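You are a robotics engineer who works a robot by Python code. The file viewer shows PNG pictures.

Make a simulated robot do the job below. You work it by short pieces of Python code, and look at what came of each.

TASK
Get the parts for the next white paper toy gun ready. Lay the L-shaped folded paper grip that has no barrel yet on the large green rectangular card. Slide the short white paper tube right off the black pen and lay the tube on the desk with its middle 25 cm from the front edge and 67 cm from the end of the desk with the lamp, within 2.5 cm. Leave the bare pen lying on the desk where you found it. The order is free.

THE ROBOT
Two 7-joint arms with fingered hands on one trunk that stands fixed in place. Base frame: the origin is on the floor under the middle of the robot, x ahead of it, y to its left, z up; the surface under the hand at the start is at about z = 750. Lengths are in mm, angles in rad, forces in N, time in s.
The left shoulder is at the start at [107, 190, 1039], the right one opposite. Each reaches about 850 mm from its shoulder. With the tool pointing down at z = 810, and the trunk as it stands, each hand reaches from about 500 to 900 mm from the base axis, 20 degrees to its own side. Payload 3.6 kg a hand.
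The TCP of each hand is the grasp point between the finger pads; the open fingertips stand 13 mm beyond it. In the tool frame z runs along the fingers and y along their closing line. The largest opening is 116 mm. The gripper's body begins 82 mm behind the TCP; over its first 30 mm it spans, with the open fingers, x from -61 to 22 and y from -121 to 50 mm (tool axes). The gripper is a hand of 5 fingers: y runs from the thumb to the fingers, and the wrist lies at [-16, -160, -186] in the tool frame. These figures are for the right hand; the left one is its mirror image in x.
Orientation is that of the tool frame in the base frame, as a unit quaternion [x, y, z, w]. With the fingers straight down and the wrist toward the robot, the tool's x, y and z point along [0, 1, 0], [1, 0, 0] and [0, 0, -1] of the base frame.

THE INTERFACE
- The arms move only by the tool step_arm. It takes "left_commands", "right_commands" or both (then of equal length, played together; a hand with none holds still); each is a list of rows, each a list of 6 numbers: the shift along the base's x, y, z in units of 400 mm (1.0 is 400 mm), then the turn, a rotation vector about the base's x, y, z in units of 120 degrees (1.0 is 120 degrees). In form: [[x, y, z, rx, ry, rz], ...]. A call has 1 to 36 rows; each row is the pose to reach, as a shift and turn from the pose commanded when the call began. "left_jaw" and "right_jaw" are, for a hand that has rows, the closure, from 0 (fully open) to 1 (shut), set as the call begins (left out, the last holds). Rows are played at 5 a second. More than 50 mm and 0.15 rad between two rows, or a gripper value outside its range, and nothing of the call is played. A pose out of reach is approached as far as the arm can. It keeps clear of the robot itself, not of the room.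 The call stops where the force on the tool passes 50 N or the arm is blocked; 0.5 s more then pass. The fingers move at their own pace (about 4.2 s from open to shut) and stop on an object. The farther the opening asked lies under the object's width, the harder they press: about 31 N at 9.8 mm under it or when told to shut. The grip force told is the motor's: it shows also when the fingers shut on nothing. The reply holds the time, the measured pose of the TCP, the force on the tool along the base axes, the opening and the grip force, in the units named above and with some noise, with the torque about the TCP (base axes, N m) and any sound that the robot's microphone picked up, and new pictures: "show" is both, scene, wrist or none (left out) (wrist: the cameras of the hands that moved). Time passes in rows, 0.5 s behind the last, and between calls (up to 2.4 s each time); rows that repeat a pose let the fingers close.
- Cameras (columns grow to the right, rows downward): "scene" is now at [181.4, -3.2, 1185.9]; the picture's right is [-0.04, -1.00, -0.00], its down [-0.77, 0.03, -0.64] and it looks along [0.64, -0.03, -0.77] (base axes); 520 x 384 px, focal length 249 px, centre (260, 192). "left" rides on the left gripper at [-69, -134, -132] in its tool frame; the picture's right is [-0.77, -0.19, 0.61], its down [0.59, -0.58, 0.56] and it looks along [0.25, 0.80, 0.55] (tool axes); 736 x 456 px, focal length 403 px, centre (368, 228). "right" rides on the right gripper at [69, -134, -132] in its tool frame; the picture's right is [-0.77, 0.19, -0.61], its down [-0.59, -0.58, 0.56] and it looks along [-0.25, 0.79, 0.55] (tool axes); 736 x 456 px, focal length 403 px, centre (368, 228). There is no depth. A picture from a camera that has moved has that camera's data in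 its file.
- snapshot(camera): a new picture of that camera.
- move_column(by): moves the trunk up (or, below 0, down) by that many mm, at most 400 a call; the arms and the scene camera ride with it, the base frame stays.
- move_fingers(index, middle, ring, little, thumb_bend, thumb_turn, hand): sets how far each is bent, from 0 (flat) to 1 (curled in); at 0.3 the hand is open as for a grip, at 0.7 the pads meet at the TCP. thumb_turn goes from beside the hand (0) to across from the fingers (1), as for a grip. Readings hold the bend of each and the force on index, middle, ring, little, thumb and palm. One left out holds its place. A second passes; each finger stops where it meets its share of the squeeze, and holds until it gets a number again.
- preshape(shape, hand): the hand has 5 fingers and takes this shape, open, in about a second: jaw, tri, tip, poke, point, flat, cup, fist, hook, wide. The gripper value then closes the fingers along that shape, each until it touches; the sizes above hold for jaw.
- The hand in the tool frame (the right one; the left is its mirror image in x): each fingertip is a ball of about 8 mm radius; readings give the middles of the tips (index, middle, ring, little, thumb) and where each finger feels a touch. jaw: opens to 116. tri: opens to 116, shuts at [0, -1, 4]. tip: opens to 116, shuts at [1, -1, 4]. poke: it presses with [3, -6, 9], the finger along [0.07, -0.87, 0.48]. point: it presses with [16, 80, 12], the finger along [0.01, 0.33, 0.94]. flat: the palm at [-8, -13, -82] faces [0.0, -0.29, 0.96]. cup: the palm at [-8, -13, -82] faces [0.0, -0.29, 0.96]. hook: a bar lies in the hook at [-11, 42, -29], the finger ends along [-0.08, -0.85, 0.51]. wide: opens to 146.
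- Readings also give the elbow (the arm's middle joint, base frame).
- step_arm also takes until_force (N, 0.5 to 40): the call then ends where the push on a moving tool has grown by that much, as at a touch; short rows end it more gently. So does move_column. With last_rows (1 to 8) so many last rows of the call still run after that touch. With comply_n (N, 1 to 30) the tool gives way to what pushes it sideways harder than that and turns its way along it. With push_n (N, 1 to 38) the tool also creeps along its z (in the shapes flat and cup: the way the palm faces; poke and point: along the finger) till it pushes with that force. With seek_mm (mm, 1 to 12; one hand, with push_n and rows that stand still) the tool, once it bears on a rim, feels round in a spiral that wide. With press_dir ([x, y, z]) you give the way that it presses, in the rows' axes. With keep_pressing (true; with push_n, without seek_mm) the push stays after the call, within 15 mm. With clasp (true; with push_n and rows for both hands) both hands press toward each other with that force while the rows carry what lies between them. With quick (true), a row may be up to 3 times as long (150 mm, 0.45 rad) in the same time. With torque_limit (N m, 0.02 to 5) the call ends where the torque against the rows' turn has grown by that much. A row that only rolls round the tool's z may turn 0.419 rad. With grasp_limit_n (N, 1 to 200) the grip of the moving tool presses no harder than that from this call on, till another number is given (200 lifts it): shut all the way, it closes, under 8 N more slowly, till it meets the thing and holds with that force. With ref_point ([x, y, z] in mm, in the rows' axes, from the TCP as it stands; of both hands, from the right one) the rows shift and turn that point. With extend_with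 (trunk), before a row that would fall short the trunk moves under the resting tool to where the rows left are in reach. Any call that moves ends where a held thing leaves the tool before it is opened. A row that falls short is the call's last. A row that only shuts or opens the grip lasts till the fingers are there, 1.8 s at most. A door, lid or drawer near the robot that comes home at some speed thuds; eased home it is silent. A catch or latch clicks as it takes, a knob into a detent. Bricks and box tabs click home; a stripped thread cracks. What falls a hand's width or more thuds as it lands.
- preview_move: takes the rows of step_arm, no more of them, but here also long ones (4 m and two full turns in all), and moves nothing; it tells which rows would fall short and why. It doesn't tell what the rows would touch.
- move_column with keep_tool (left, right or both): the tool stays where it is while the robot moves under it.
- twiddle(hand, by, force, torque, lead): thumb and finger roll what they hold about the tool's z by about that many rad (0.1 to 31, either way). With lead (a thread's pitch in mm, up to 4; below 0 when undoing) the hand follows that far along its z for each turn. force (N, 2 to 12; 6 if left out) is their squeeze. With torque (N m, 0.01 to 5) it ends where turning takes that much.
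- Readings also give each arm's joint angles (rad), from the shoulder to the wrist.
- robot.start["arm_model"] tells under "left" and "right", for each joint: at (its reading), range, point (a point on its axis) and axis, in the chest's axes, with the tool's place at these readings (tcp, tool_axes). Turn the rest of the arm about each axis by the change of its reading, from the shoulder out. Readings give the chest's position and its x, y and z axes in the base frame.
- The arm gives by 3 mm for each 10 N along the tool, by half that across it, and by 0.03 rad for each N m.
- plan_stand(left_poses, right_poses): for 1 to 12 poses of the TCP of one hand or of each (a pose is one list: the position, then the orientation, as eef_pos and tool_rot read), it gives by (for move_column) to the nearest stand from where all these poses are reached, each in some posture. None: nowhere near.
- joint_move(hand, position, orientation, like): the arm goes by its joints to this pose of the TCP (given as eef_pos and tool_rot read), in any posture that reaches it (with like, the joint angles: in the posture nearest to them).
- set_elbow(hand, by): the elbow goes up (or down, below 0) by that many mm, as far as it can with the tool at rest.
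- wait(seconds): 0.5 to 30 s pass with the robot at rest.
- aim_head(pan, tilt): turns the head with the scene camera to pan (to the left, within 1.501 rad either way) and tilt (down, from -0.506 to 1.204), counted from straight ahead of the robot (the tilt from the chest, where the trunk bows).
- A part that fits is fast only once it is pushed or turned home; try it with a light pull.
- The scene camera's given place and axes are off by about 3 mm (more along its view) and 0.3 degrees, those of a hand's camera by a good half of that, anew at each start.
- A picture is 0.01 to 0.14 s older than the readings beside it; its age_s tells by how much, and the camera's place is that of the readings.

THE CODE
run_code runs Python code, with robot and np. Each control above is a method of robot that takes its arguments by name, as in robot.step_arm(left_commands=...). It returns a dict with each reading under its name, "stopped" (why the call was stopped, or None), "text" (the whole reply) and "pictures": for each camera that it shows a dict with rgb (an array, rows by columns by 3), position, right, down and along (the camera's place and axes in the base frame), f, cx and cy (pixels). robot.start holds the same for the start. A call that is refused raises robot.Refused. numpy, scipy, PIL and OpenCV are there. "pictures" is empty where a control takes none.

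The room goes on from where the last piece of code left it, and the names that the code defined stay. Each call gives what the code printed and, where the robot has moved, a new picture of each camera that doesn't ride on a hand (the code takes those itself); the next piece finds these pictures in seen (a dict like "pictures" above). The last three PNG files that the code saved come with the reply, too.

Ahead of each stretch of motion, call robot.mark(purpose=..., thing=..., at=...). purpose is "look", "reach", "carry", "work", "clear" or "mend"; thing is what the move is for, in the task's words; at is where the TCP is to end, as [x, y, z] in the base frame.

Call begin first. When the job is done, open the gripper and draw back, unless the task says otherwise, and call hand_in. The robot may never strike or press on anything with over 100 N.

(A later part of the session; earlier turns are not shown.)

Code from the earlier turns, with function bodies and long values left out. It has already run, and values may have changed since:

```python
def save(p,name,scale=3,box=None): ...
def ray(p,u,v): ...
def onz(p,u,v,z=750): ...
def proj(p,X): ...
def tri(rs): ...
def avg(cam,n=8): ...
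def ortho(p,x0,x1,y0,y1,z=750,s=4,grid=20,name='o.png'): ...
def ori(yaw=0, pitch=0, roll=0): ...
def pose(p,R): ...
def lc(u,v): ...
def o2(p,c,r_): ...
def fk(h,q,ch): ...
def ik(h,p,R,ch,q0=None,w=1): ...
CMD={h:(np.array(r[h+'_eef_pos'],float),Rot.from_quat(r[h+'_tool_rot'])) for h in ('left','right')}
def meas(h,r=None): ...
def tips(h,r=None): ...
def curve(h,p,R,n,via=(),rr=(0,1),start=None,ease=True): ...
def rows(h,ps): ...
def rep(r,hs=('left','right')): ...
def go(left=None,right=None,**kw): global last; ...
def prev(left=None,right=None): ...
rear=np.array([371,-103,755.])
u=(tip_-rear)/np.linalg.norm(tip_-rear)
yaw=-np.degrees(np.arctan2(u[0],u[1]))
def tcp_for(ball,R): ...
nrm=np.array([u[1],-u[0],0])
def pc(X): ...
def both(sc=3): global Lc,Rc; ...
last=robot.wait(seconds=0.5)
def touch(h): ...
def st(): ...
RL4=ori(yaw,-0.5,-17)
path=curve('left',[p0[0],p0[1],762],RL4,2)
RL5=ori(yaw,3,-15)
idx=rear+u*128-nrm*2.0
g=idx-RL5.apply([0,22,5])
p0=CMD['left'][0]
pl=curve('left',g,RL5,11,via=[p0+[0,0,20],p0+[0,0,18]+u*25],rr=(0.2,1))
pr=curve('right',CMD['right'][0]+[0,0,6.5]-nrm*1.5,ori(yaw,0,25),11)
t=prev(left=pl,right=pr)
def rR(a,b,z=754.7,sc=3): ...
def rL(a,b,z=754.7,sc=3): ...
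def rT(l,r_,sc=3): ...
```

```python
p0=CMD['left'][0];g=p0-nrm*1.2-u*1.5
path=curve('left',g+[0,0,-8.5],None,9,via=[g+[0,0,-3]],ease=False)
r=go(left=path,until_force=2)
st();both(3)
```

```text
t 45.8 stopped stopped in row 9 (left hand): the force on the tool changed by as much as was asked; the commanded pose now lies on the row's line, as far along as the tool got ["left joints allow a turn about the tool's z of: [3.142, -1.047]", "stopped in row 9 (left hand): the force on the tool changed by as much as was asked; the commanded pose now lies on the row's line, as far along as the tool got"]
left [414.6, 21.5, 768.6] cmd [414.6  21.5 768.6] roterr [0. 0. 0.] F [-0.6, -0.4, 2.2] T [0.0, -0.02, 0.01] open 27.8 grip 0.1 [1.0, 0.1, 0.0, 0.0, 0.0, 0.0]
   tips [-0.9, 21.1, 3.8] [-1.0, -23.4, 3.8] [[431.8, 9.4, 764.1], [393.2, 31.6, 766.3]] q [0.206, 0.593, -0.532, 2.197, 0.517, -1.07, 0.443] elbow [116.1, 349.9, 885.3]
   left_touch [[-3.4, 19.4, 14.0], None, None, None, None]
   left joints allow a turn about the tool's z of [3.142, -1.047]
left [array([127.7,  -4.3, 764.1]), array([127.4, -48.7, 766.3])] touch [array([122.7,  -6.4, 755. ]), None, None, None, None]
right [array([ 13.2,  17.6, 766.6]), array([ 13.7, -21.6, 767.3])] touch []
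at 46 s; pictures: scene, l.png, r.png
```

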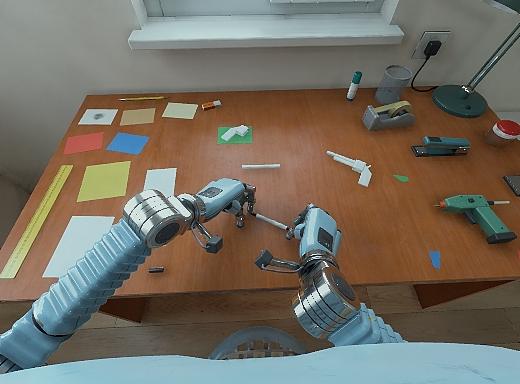

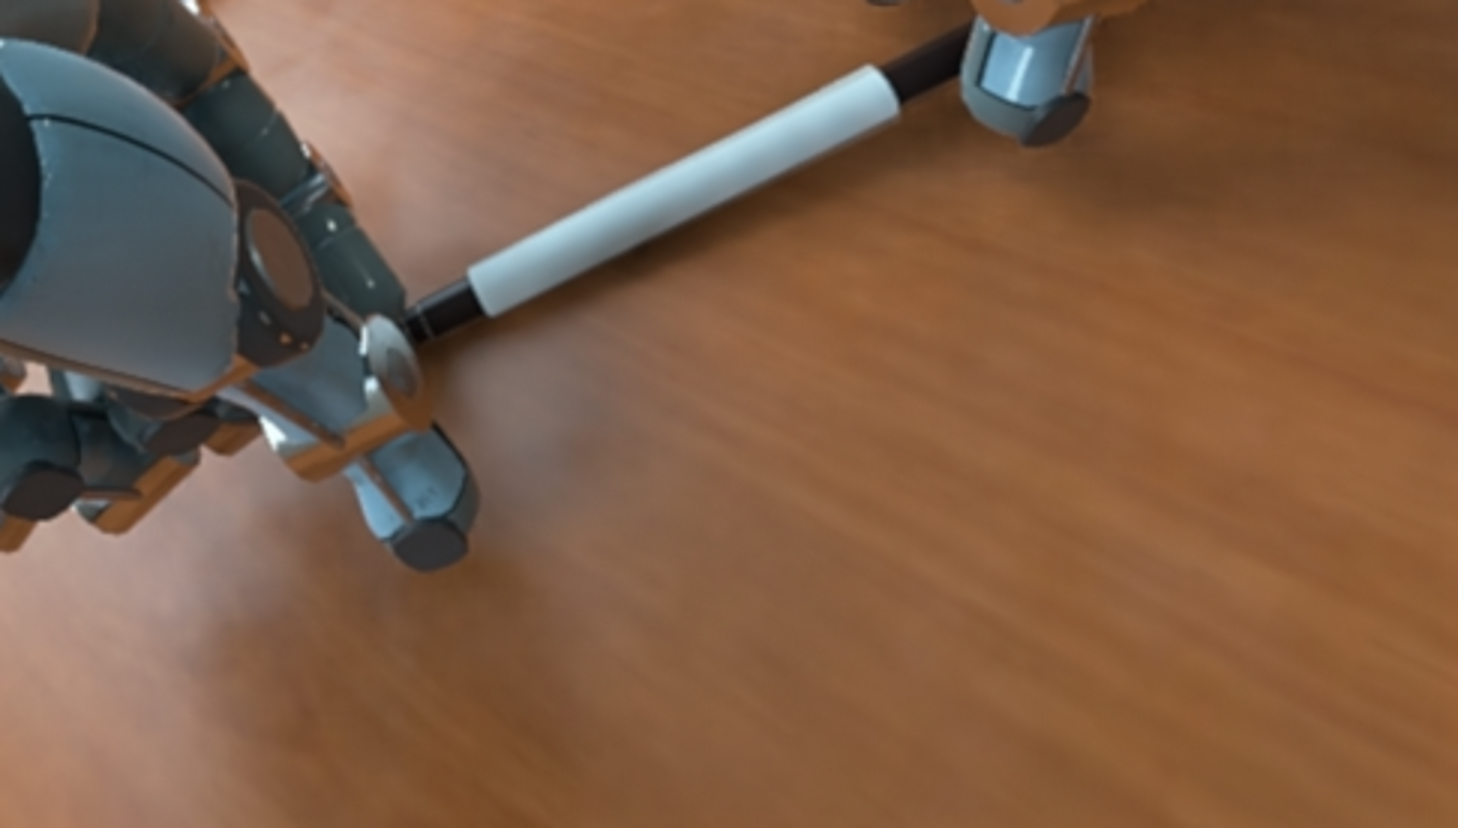

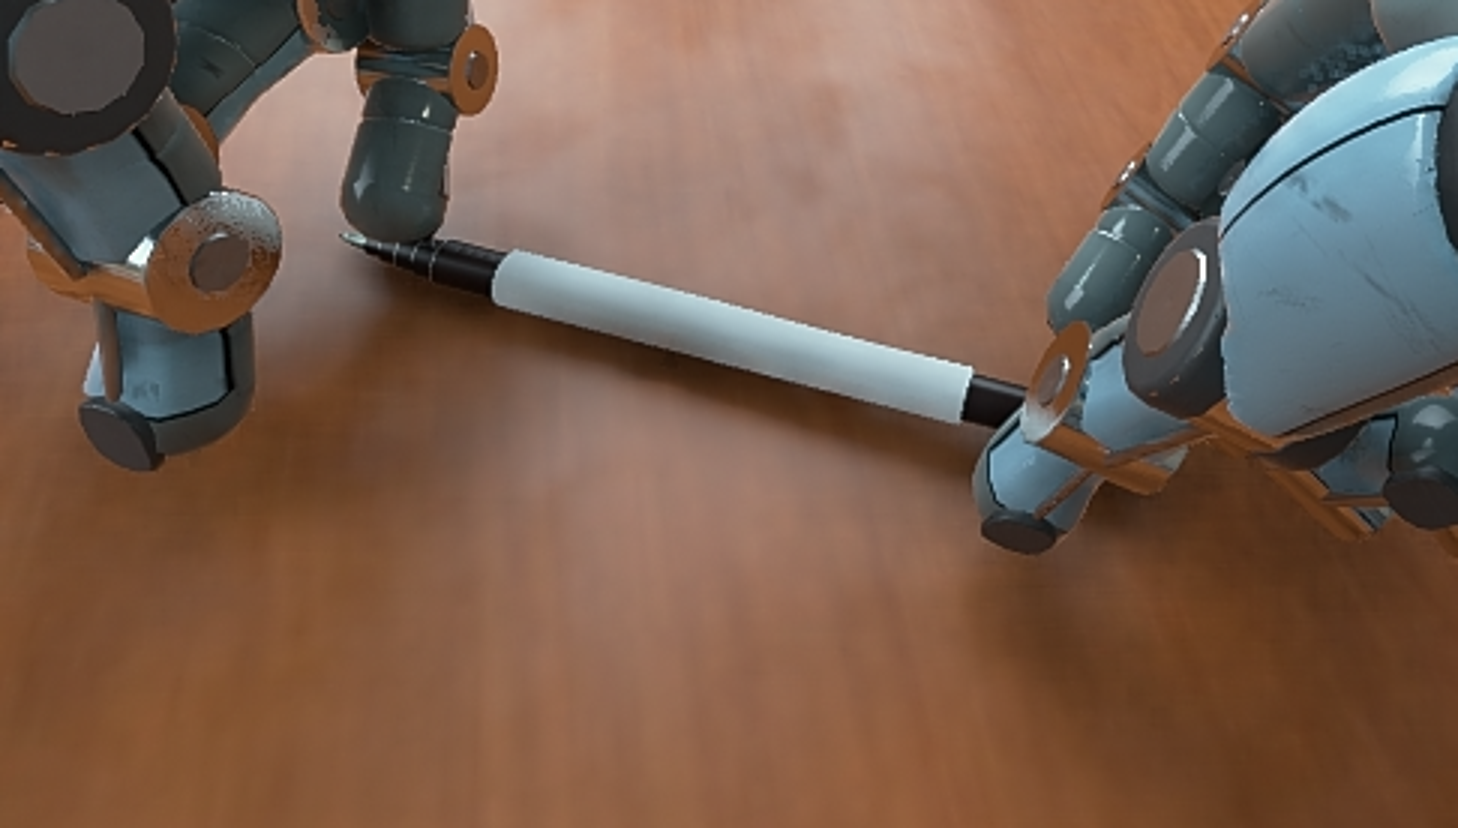

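```python
print(rT((479,294),(503,277)),rT((885,91),(967,395)))
print([rR(967,395,z) for z in (758,760,762)])
pm=meas('right')[0]
g=CMD['right'][0]+[0,0,764.6-pm[2]]-nrm*1.5+u*0.5
robot.mark(purpose='reach',thing='black pen',at=[float(g[0]),float(g[1]),764.6])
r=go(right=curve('right',g,None,4))
r=go(right=[CMD['right']]*5,right_jaw=1,grasp_limit_n=10)
st();both(3)
```

```text
(array([108. , -11.3, 761.9]), 0.1) (array([ 30.2,  -6.7, 761.7]), 0.1)
[array([ 30.4,  -3.7, 758. ]), array([ 30.3,  -5.4, 760. ]), array([ 30.1,  -7. , 762. ])]
t 47.3 stopped None ["right joints allow a turn about the tool's z of: [0.349, -6.283]"]
right [374.6, -90.3, 764.3] cmd [373.6 -91.1 762.7] roterr [ 0.004  0.    -0.006] F [0.2, -0.3, 0.0] T [0.02, 0.05, -0.01] open 23.4 grip 0.1 [0.0, 0.0, 0.1, 0.0, 0.0, 0.1]
   tips [-0.2, 20.2, 5.0] [0.2, -19.0, 4.6] [[393.0, -98.9, 759.6], [359.3, -78.8, 760.3]] q [-0.122, 0.426, -0.775, 2.365, -0.634, -1.372, 1.546] elbow [1.6, -301.1, 864.6]
   right joints allow a turn about the tool's z of [0.349, -6.283]
t 50.0 stopped None ["right joints allow a turn about the tool's z of: [0.349, -6.283]"]
right [374.6, -90.5, 764.4] cmd [373.6 -91.1 762.7] roterr [ 0.005  0.003 -0.007] F [0.2, 0.4, -0.5] T [0.02, 0.01, 0.01] open 3.5 grip 10.6 [7.3, 0.1, 0.1, 0.1, 7.3, 0.0]
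   tips [1.0, 11.0, 4.6] [1.9, -8.7, 3.0] [[385.5, -93.6, 760.6], [368.6, -83.5, 762.5]] q [-0.122, 0.426, -0.775, 2.365, -0.634, -1.372, 1.546] elbow [1.6, -301.1, 864.6]
   right_mean force [-0.23, -0.1, 0.02]
   right_touch [[1.2, 5.6, 4.4], None, None, None, [2.0, -2.0, 4.3]]
   right joints allow a turn about the tool's z of [0.349, -6.283]
left [array([128.8,  -4.3, 763.6]), array([126.9, -47.1, 766.7])] touch []
right [array([ 15.4,   7.8, 760.6]), array([ 15.7, -11.9, 762.5])] touch [array([ 15.5,   2.4, 760.9]), None, None, None, array([ 16.3,  -5.2, 761.4])]
at 50 s; pictures: scene, l.png, r.png
```

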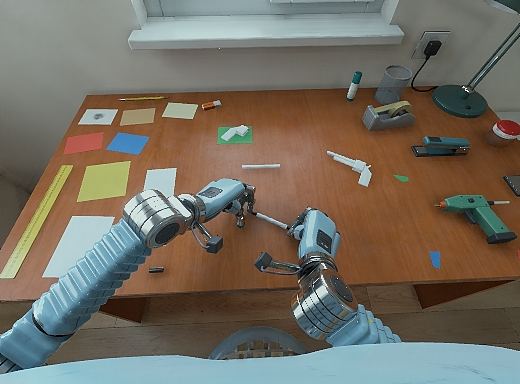

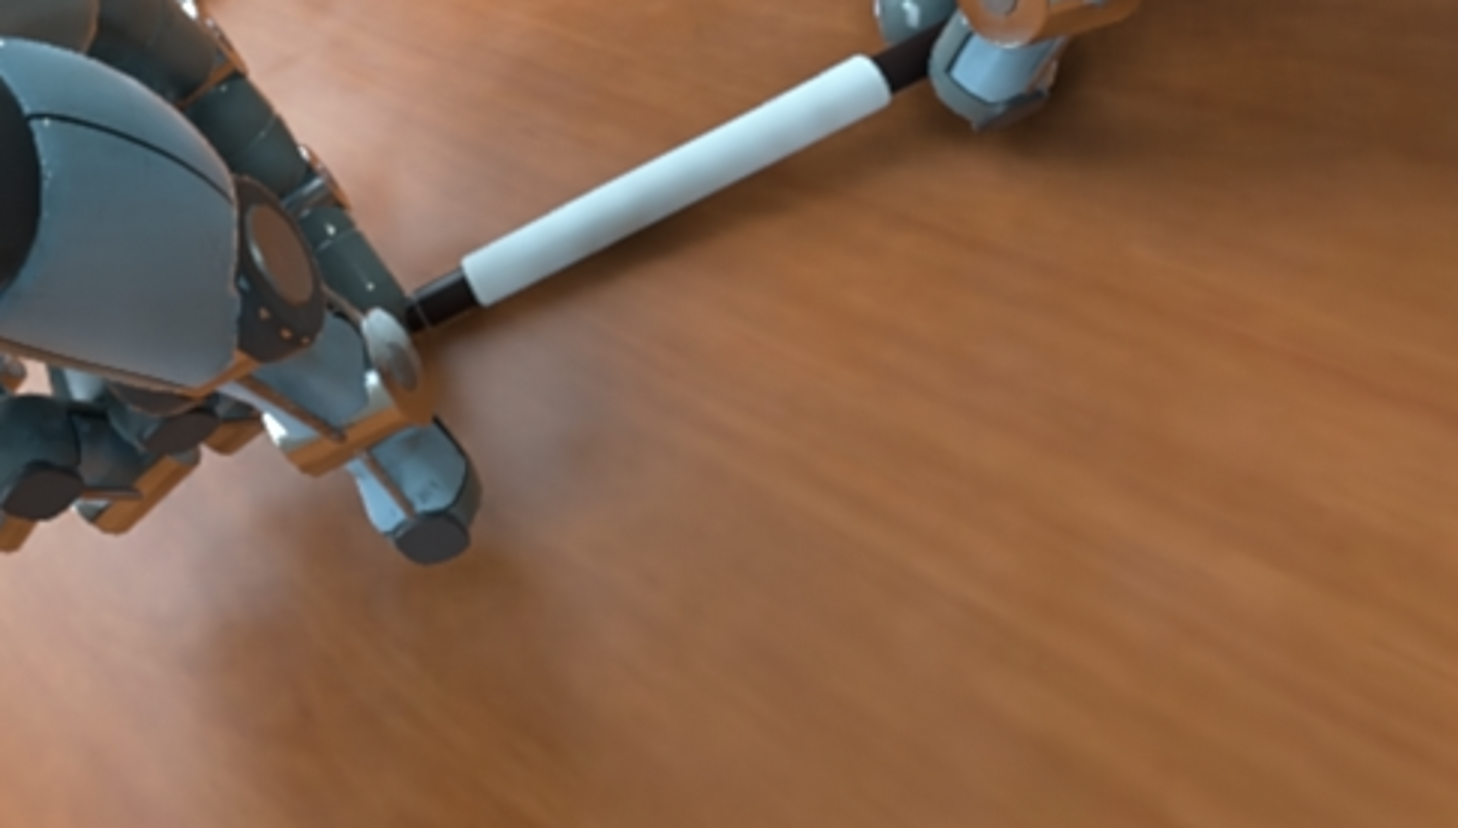

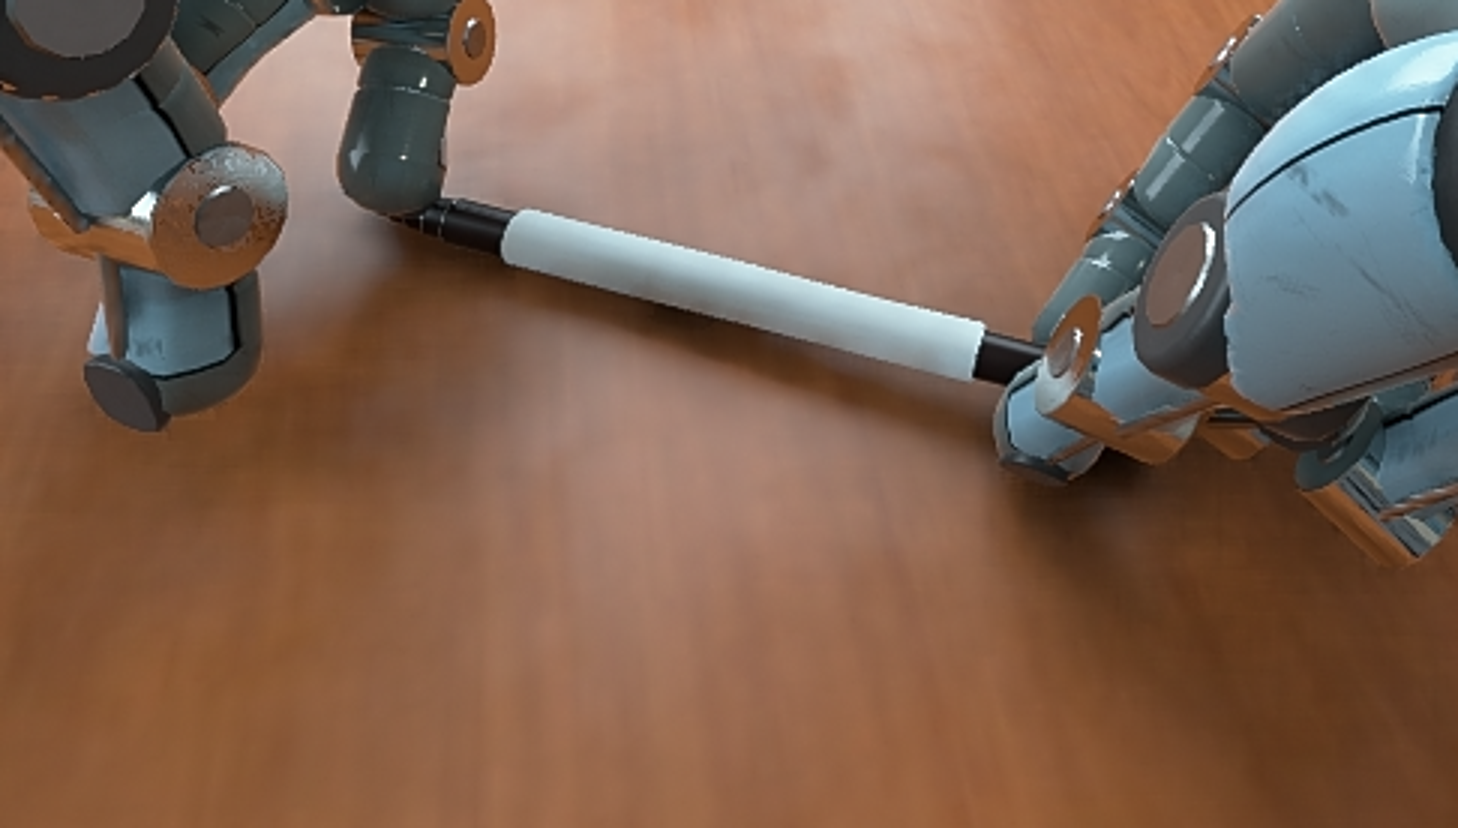

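```python
RL6=ori(yaw,0,-17)
g=tcp_for(rear+u*80-nrm*2.0+[0,0,15],RL6);print(g)
robot.mark(purpose='reach',thing='short white paper tube',at=[float(x) for x in g])
p0=CMD['left'][0]
pl=curve('left',g,RL6,13,via=[p0+[0,0,12],p0+[0,0,8]+nrm*30,g+u*30+nrm*2],rr=(0.1,0.9))
pr=[CMD['right']]*7+curve('right',CMD['right'][0]+[0,0,10],ori(yaw,0,28.5),6)
t=prev(left=pl,right=pr)
if 'every row' in t:
    r=go(left=pl,right=pr)
    st();both(3)
```

```text
[410.246 -31.921 773.825]
every row is in reach
left fingertips at the last pose, as now bent (base frame): [[426.0, -44.0, 771.0], [402.0, -4.0, 812.0], [406.0, 14.0, 817.0], [411.0, 26.0, 822.0], [389.0, -23.0, 772.0]]
right fingertips at the last pose, as now bent (base frame): [[384.0, -94.0, 770.0], [341.0, -106.0, 807.0], [322.0, -122.0, 818.0], [315.0, -135.0, 818.0], [367.0, -83.0, 773.0]]
t 53.1 stopped stopped in row 13 (right hand): the held thing left the tool; the commanded pose is now the measured one ["left joints allow a turn about the tool's z of: [3.142, -0.698]", "right joints allow a turn about the tool's z of: [0.349, -6.283]", 'heard: thud', 'stopped in row 13 (right hand): the held thing left the tool; the commanded pose is now the measured one']
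left [408.5, -31.9, 774.6] cmd [408.5 -31.9 774.6] roterr [0. 0. 0.] F [-0.4, 0.5, -0.2] T [-0.01, 0.02, -0.01] open 27.8 grip 0.0 [0.1, 0.0, 0.0, 0.0, 0.1, 0.1]
   tips [0.3, 21.0, 3.7] [-1.7, -21.9, 3.2] [[426.2, -43.2, 771.0], [388.3, -23.0, 772.0]] q [0.216, 0.463, -0.607, 2.18, 0.384, -1.068, 0.48] elbow [115.4, 311.8, 871.0]
   left joints allow a turn about the tool's z of [3.142, -0.698]
right [373.1, -91.1, 775.9] cmd [373.1 -91.1 775.9] roterr [0. 0. 0.] F [-0.4, -0.3, -0.1] T [0.02, 0.02, -0.02] open 0.6 grip 0.0 [0.0, 0.0, 0.0, 0.0, 0.0, 0.0]
   tips [2.7, 6.7, 5.0] [3.2, -5.3, 2.0] [[381.3, -90.4, 772.8], [370.5, -85.2, 775.7]] q [-0.147, 0.443, -0.757, 2.396, -0.621, -1.328, 1.58] elbow [-3.7, -307.5, 868.0]
   right joints allow a turn about the tool's z of [0.349, -6.283]
left [array([ 79.5,  17.5, 771. ]), array([ 77.8, -25.4, 772. ])] touch []
right [array([ 16.1,   2.5, 772.8]), array([ 15.1,  -9.5, 775.7])] touch []
at 53 s; pictures: scene, l.png, r.png
```

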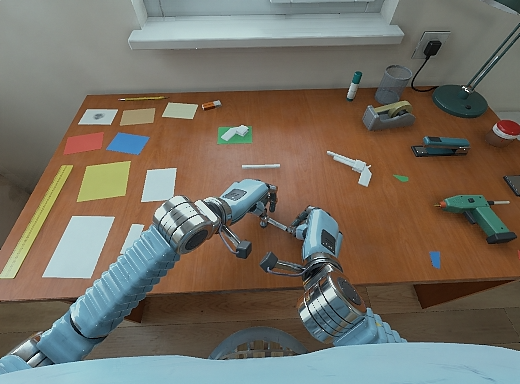

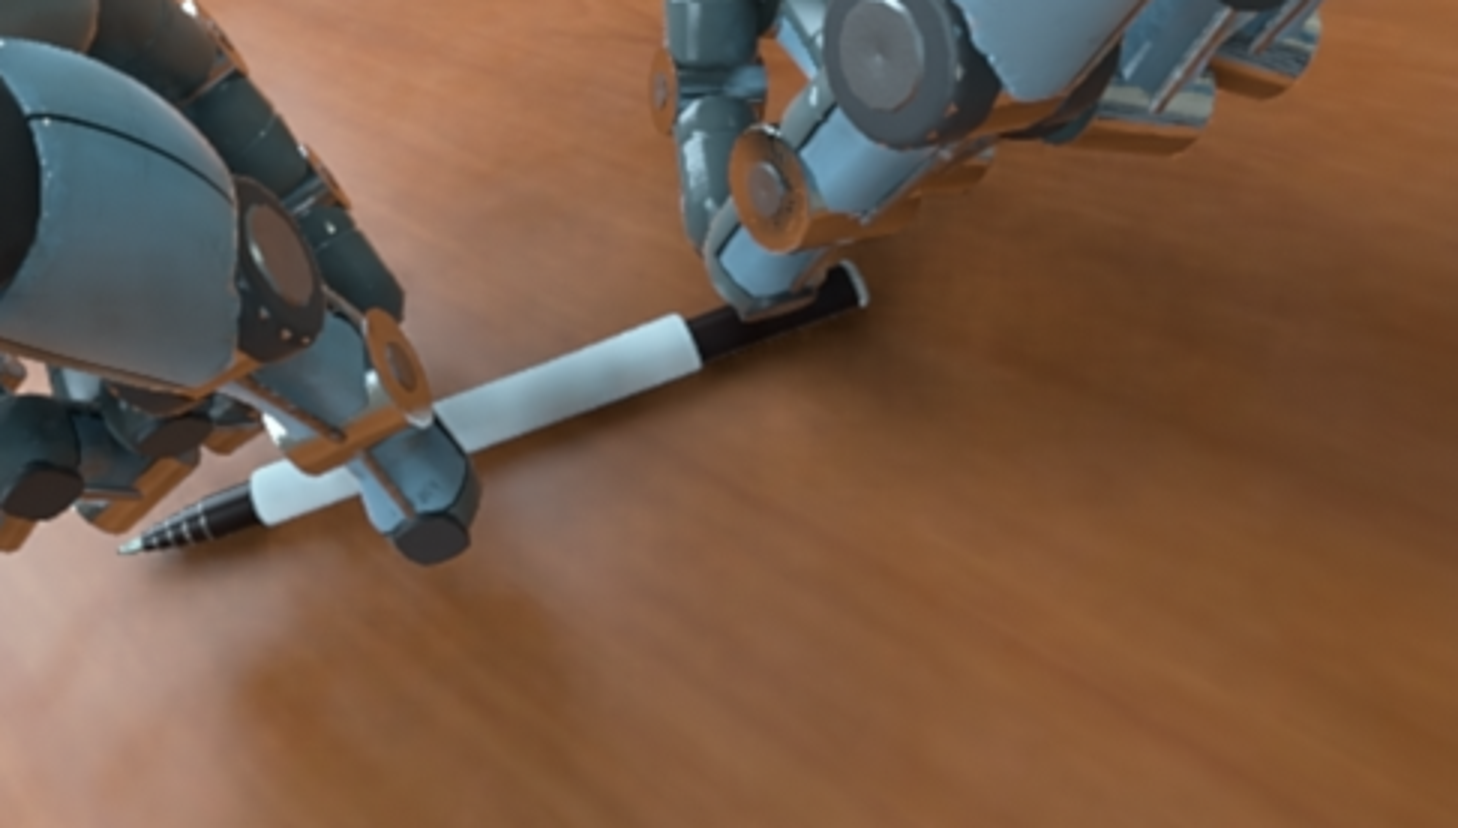

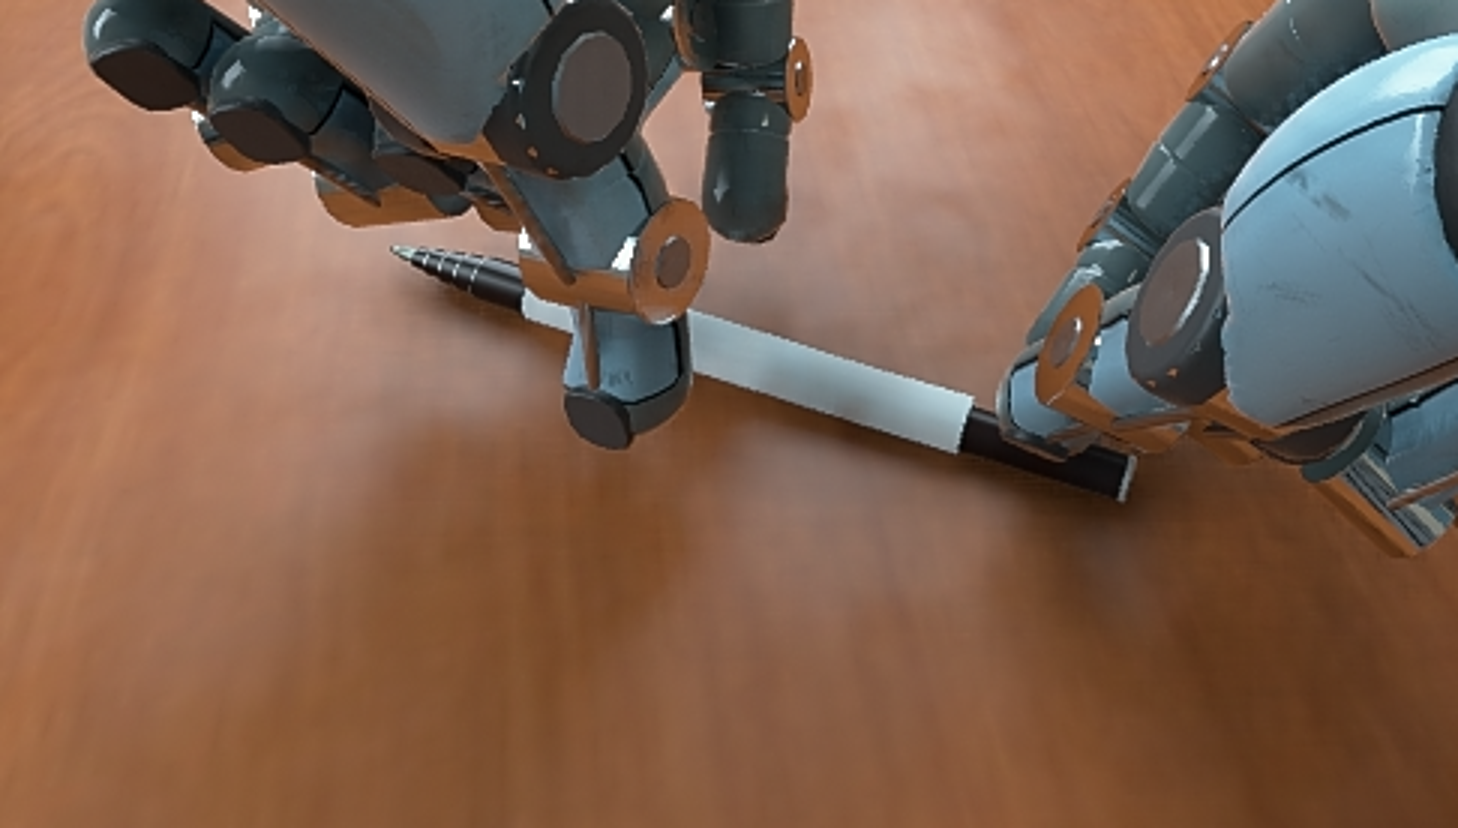

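```python
def toT(h,l,r_,sc=3):
    X,e=tri([ray(Lc,250+l[0]/sc,180+l[1]/sc),ray(Rc,r_[0]/sc,180+r_[1]/sc)]);p,R=meas(h);return R.inv().apply(X-p).round(1),round(e[0],1)
print('R thumb IP',toT('right',(767,188),(1068,342)))
print('R thumb MCP',toT('right',(882,58),(1178,288)))
print('R thumb cap',toT('right',(745,320),(1005,441)),toT('right',(812,292),(1060,462)))
print('R index DIP',toT('right',(660,283),(1110,215)))
print('L thumb IP',toT('left',(398,365),(671,261)))
print('L thumb cap',toT('left',(432,540),(597,421)))
print('L index DIP',toT('left',(322,175),(799,77)))
print('tip',rR(390,249),rL(117,552),'rear',rR(1130,478),rL(860,283),'tube rear',rR(966,426),rL(689,341),'front',rL(259,498))
Lc=avg('left',8);Rc=avg('right',8);Pc=avg('scene',8)
save(Lc,'l.png',8,(450,150,570,310));save(Rc,'r.png',8,(310,210,430,360));save(Pc,'s.png',12,(235,170,335,250))
print(last['right_bend'],last['left_bend'])
```

```text
R thumb IP (array([ 14.4, -15.4, -17.6]), 0.2)
R thumb MCP (array([ 16.3, -27.8, -46.3]), 0.8)
R thumb cap (array([  6.3, -11.7,  11. ]), 0.1) (array([  0.7, -16.7,   1.6]), 0.6)
R index DIP (array([ 33.3, -28.8, -32.3]), 15.9)
L thumb IP (array([-17.5, -23.6, -24.3]), 0.0)
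L thumb cap (array([ -6.1, -36.3,  -5.9]), 0.3)
L index DIP (array([-10.1,  33.9, -16.3]), 0.7)
tip [141.1   1.8 754.7] [136.6   2.  754.7] rear [  0.8  -5.5 754.7] [ -0.   -6.2 754.7] tube rear [ 30.6  -3.7 754.7] [ 29.2  -3.7 754.7] front [108.7   0.9 754.7]
[0.7, 0.93, 0.97, 0.98, 0.69, 1.0] [0.6, 0.92, 0.95, 0.96, 0.6, 1.0]
at 53 s; pictures: l.png, r.png, s.png
```

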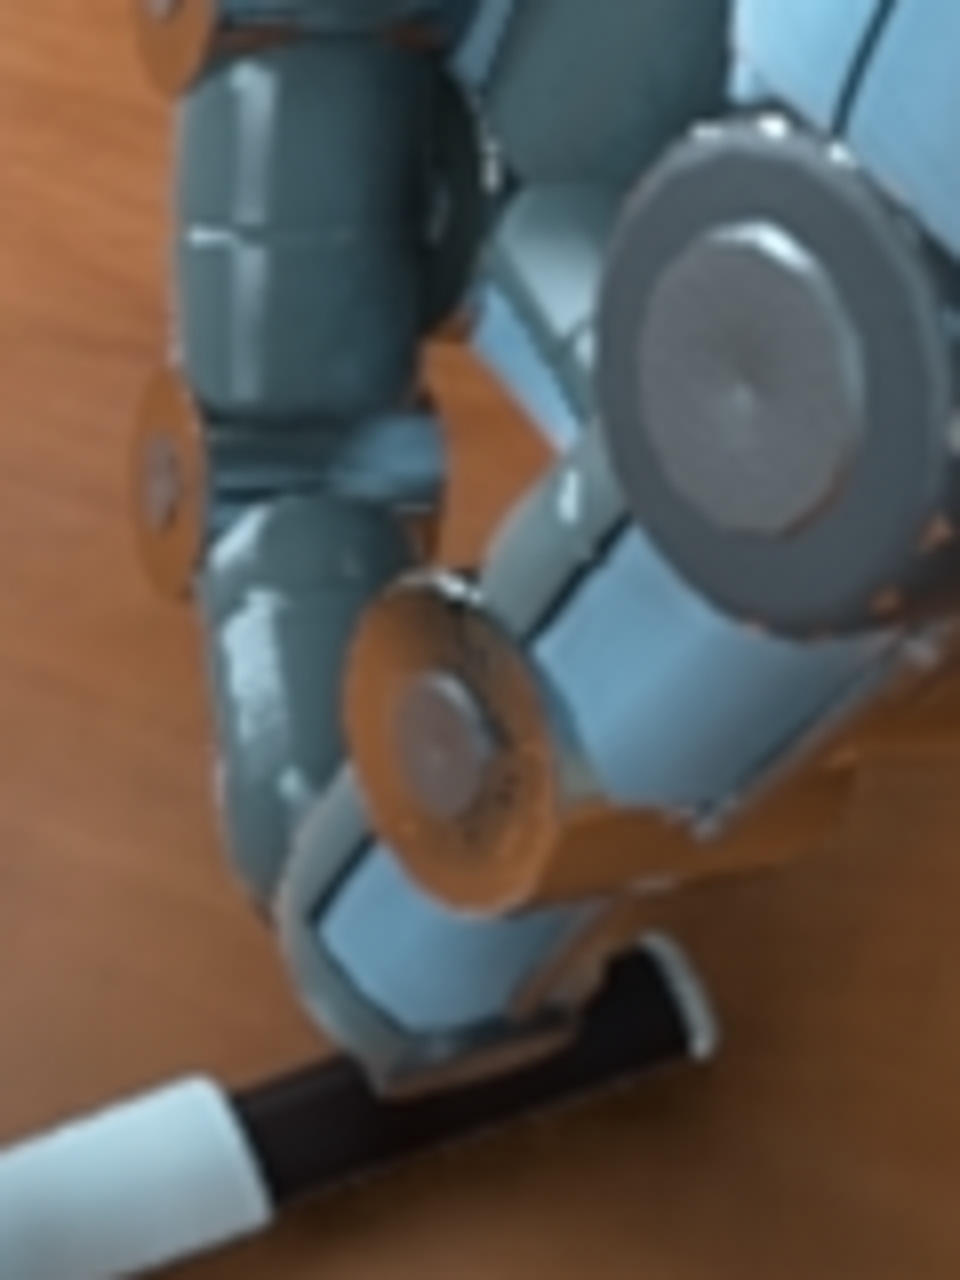

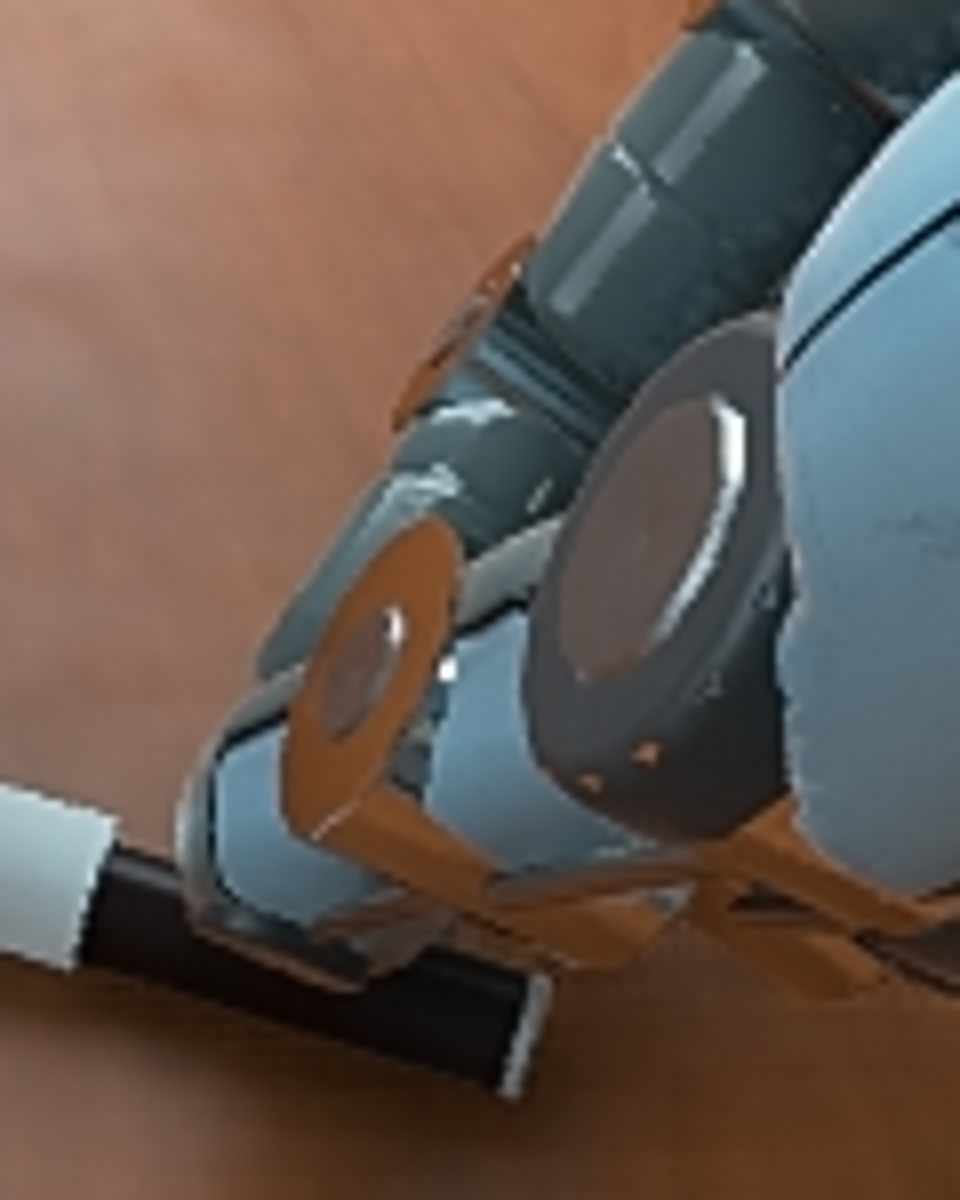

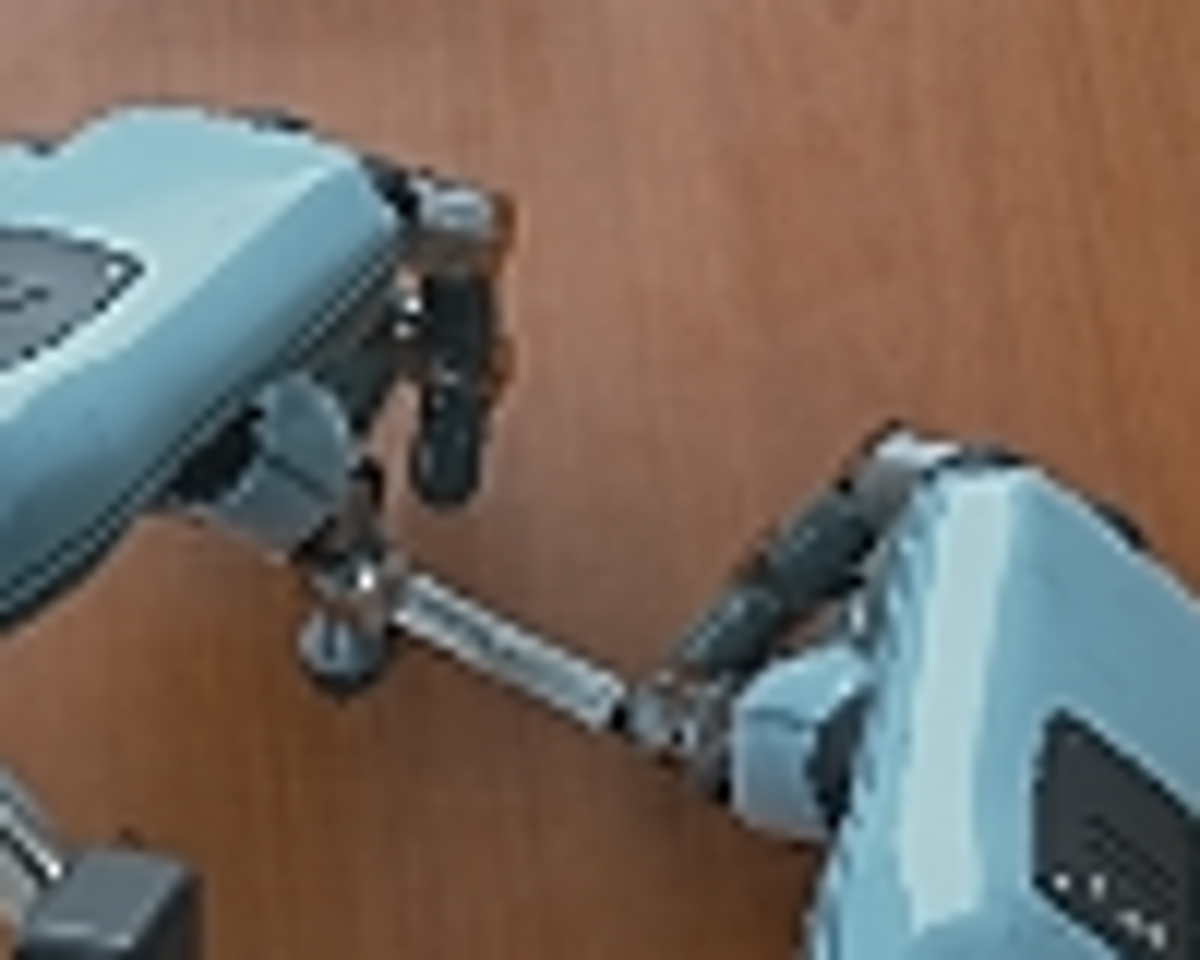

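```python
def W(s,n,z): X=rear+u*s+nrm*n;X[2]=z;return X
g=W(134,3.5,768.5)-RL5.apply([0,21,4]);print(g)
robot.mark(purpose='mend',thing='black pen',at=[float(g[0]),float(g[1]),float(g[2]-7)])
p0=CMD['left'][0]
pl=curve('left',g,RL5,9,via=[p0+[0,0,5]+u*30,g+[0,0,6]],rr=(0.1,1))
RR3=ori(yaw,0,24)
pr=curve('right',W(14,-5,771)-RR3.apply([1,0.5,3.5]),RR3,9)
t=prev(left=pl,right=pr)
if 'every row' in t:
    r=go(left=pl,right=pr,right_jaw=0.81)
    st();both(3)
```

```text
[424.256  22.286 773.457]
every row is in reach
left fingertips at the last pose, as now bent (base frame): [[442.0, 10.0, 769.0], [420.0, 49.0, 812.0], [423.0, 66.0, 818.0], [428.0, 78.0, 824.0], [404.0, 31.0, 772.0]]
right fingertips at the last pose, as now bent (base frame): [[380.0, -90.0, 769.0], [340.0, -101.0, 807.0], [325.0, -116.0, 813.0], [317.0, -127.0, 815.0], [368.0, -84.0, 772.0]]
t 55.3 stopped None ["left joints allow a turn about the tool's z of: [2.269, -1.047]", "right joints allow a turn about the tool's z of: [0.349, -6.283]"]
left [424.6, 22.0, 773.8] cmd [424.3  22.3 773.5] roterr [-0.002 -0.003  0.   ] F [0.4, 0.4, -0.2] T [0.01, 0.0, -0.03] open 27.9 grip 0.1 [0.0, 0.0, 0.0, 0.0, 0.0, 0.0]
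   tips [-0.2, 21.2, 3.9] [-1.9, -23.5, 4.1] [[442.1, 10.4, 769.1], [402.7, 31.4, 771.5]] q [0.239, 0.595, -0.524, 2.171, 0.545, -1.072, 0.435] elbow [123.8, 350.2, 891.4]
   left joints allow a turn about the tool's z of [2.269, -1.047]
right [372.4, -89.9, 772.3] cmd [372.1 -90.2 773.8] roterr [-0.003  0.003  0.003] F [0.9, -0.4, -1.0] T [0.03, 0.03, -0.05] open 22.5 grip 0.1 [0.1, 0.0, 0.0, 0.0, 0.0, 0.0]
   tips [0.5, 19.6, 4.8] [0.3, -18.9, 6.2] [[390.5, -97.7, 768.1], [357.4, -78.0, 766.8]] q [-0.112, 0.41, -0.777, 2.389, -0.63, -1.415, 1.494] elbow [5.0, -299.5, 859.2]
   right joints allow a turn about the tool's z of [0.349, -6.283]
left [array([133.8,   4.2, 769.1]), array([132.1, -40.5, 771.5])] touch []
right [array([ 14.5,  14.2, 768.1]), array([ 14.7, -24.3, 766.8])] touch []
at 55 s; pictures: scene, l.png, r.png
```

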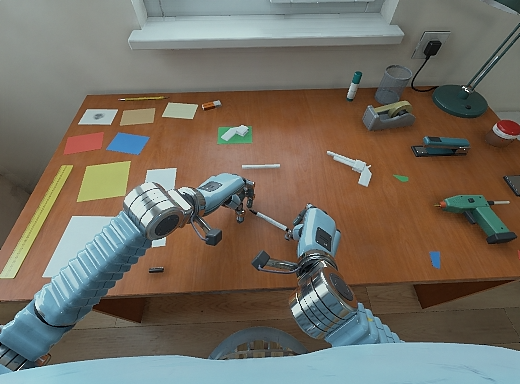

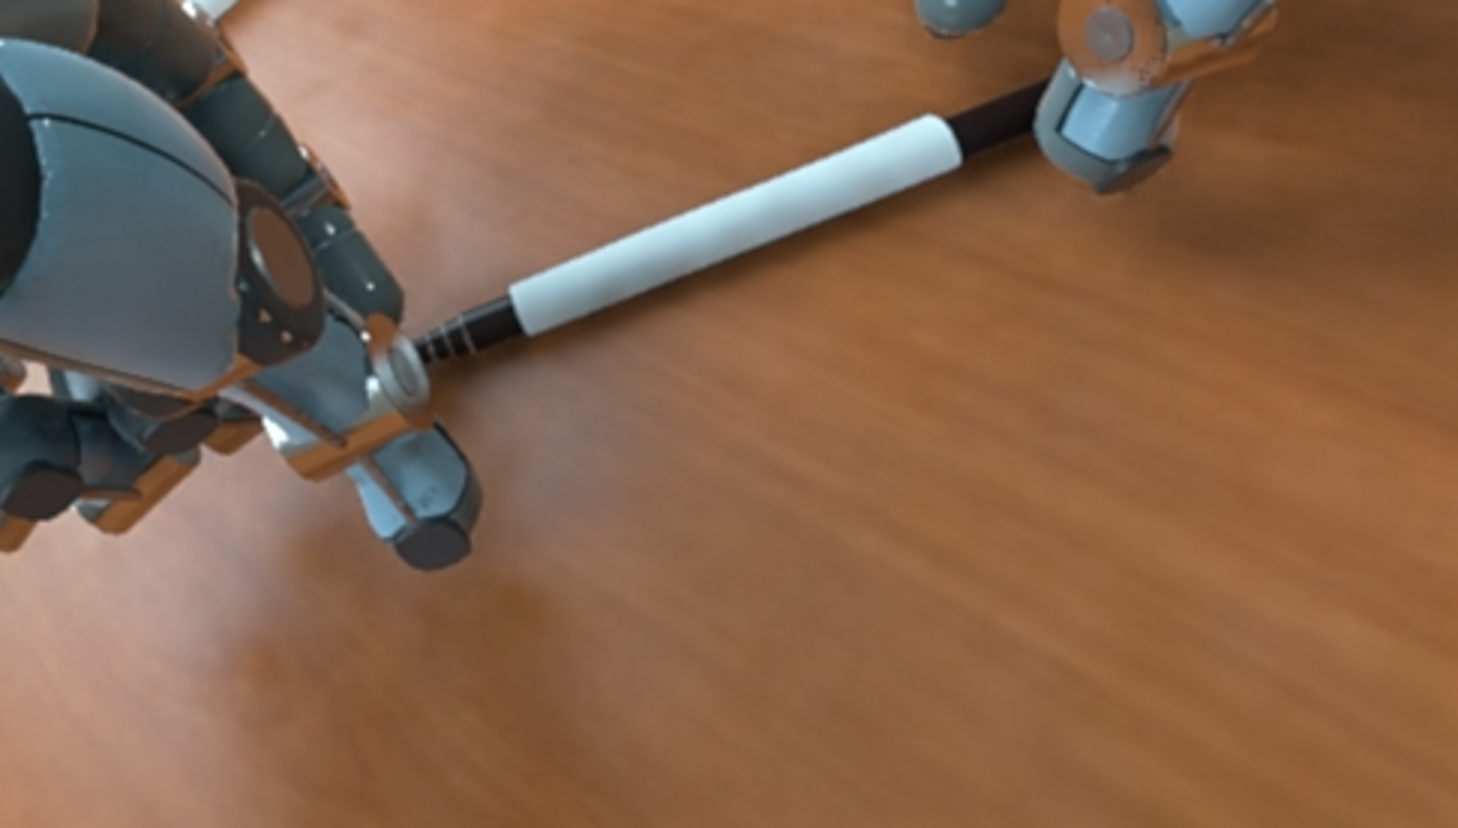

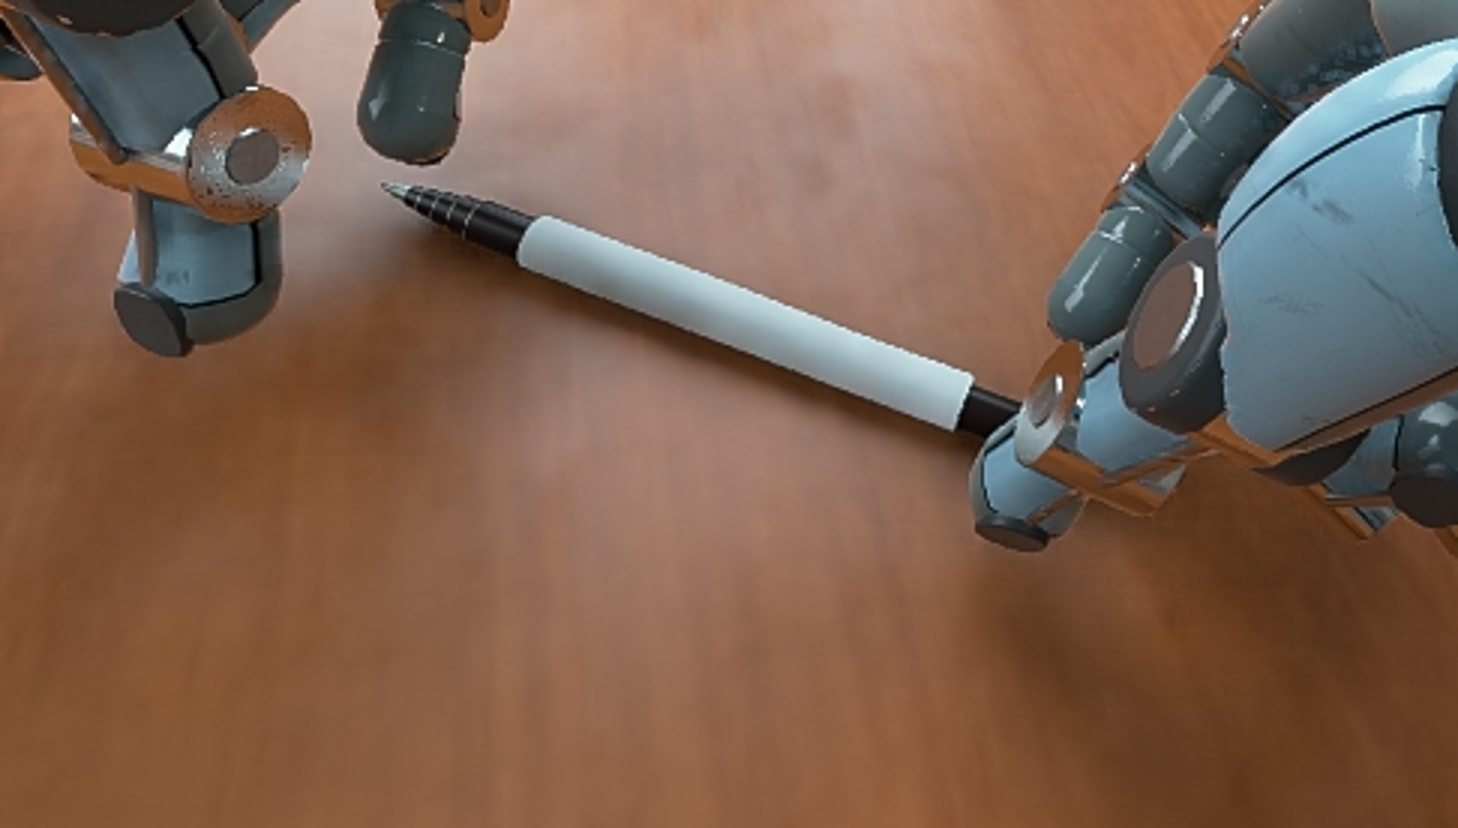

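```python
Lflat,Rflat=Lc,Rc
print('flat',rR(381,185),rR(528,240),rR(964,402),rT((519,311),(528,240)),rT((950,139),(964,402)))
p0=CMD['left'][0];g=p0-nrm*0.8
robot.mark(purpose='work',thing='black pen',at=[float(g[0]),float(g[1]),766.])
path=curve('left',g+[0,0,-8.5],None,10,via=[g+[0,0,-4.5]],ease=False)
r=go(left=path,until_force=2.5)
st();both(3)
```

```text
flat [140.2   1.3 754.7] [112.   -0.  754.7] [ 30.   -3.7 754.7] (array([109.9,  -3.2, 758.4]), 0.0) (array([ 30.1,  -3.4, 754. ]), 0.3)
t 57.7 stopped None ["left joints allow a turn about the tool's z of: [2.269, -1.047]"]
left [424.4, 21.5, 765.9] cmd [423.6  22.7 765. ] roterr [-0.002 -0.003  0.   ] F [-0.4, 0.0, -0.3] T [0.02, 0.01, 0.02] open 27.7 grip 0.2 [0.0, 0.0, 0.0, 0.0, 0.1, 0.0]
   tips [-0.2, 21.2, 3.9] [-1.0, -21.8, 3.3] [[441.9, 9.9, 761.2], [404.6, 31.0, 764.0]] q [0.229, 0.593, -0.531, 2.154, 0.538, -1.045, 0.424] elbow [122.2, 349.9, 889.5]
   left joints allow a turn about the tool's z of [2.269, -1.047]
left [array([133.2,   4.2, 761.2]), array([132.6, -38.7, 764. ])] touch []
right [array([ 14.5,  14.2, 768.2]), array([ 14.7, -24.3, 766.9])] touch []
at 58 s; pictures: scene, l.png, r.png
```

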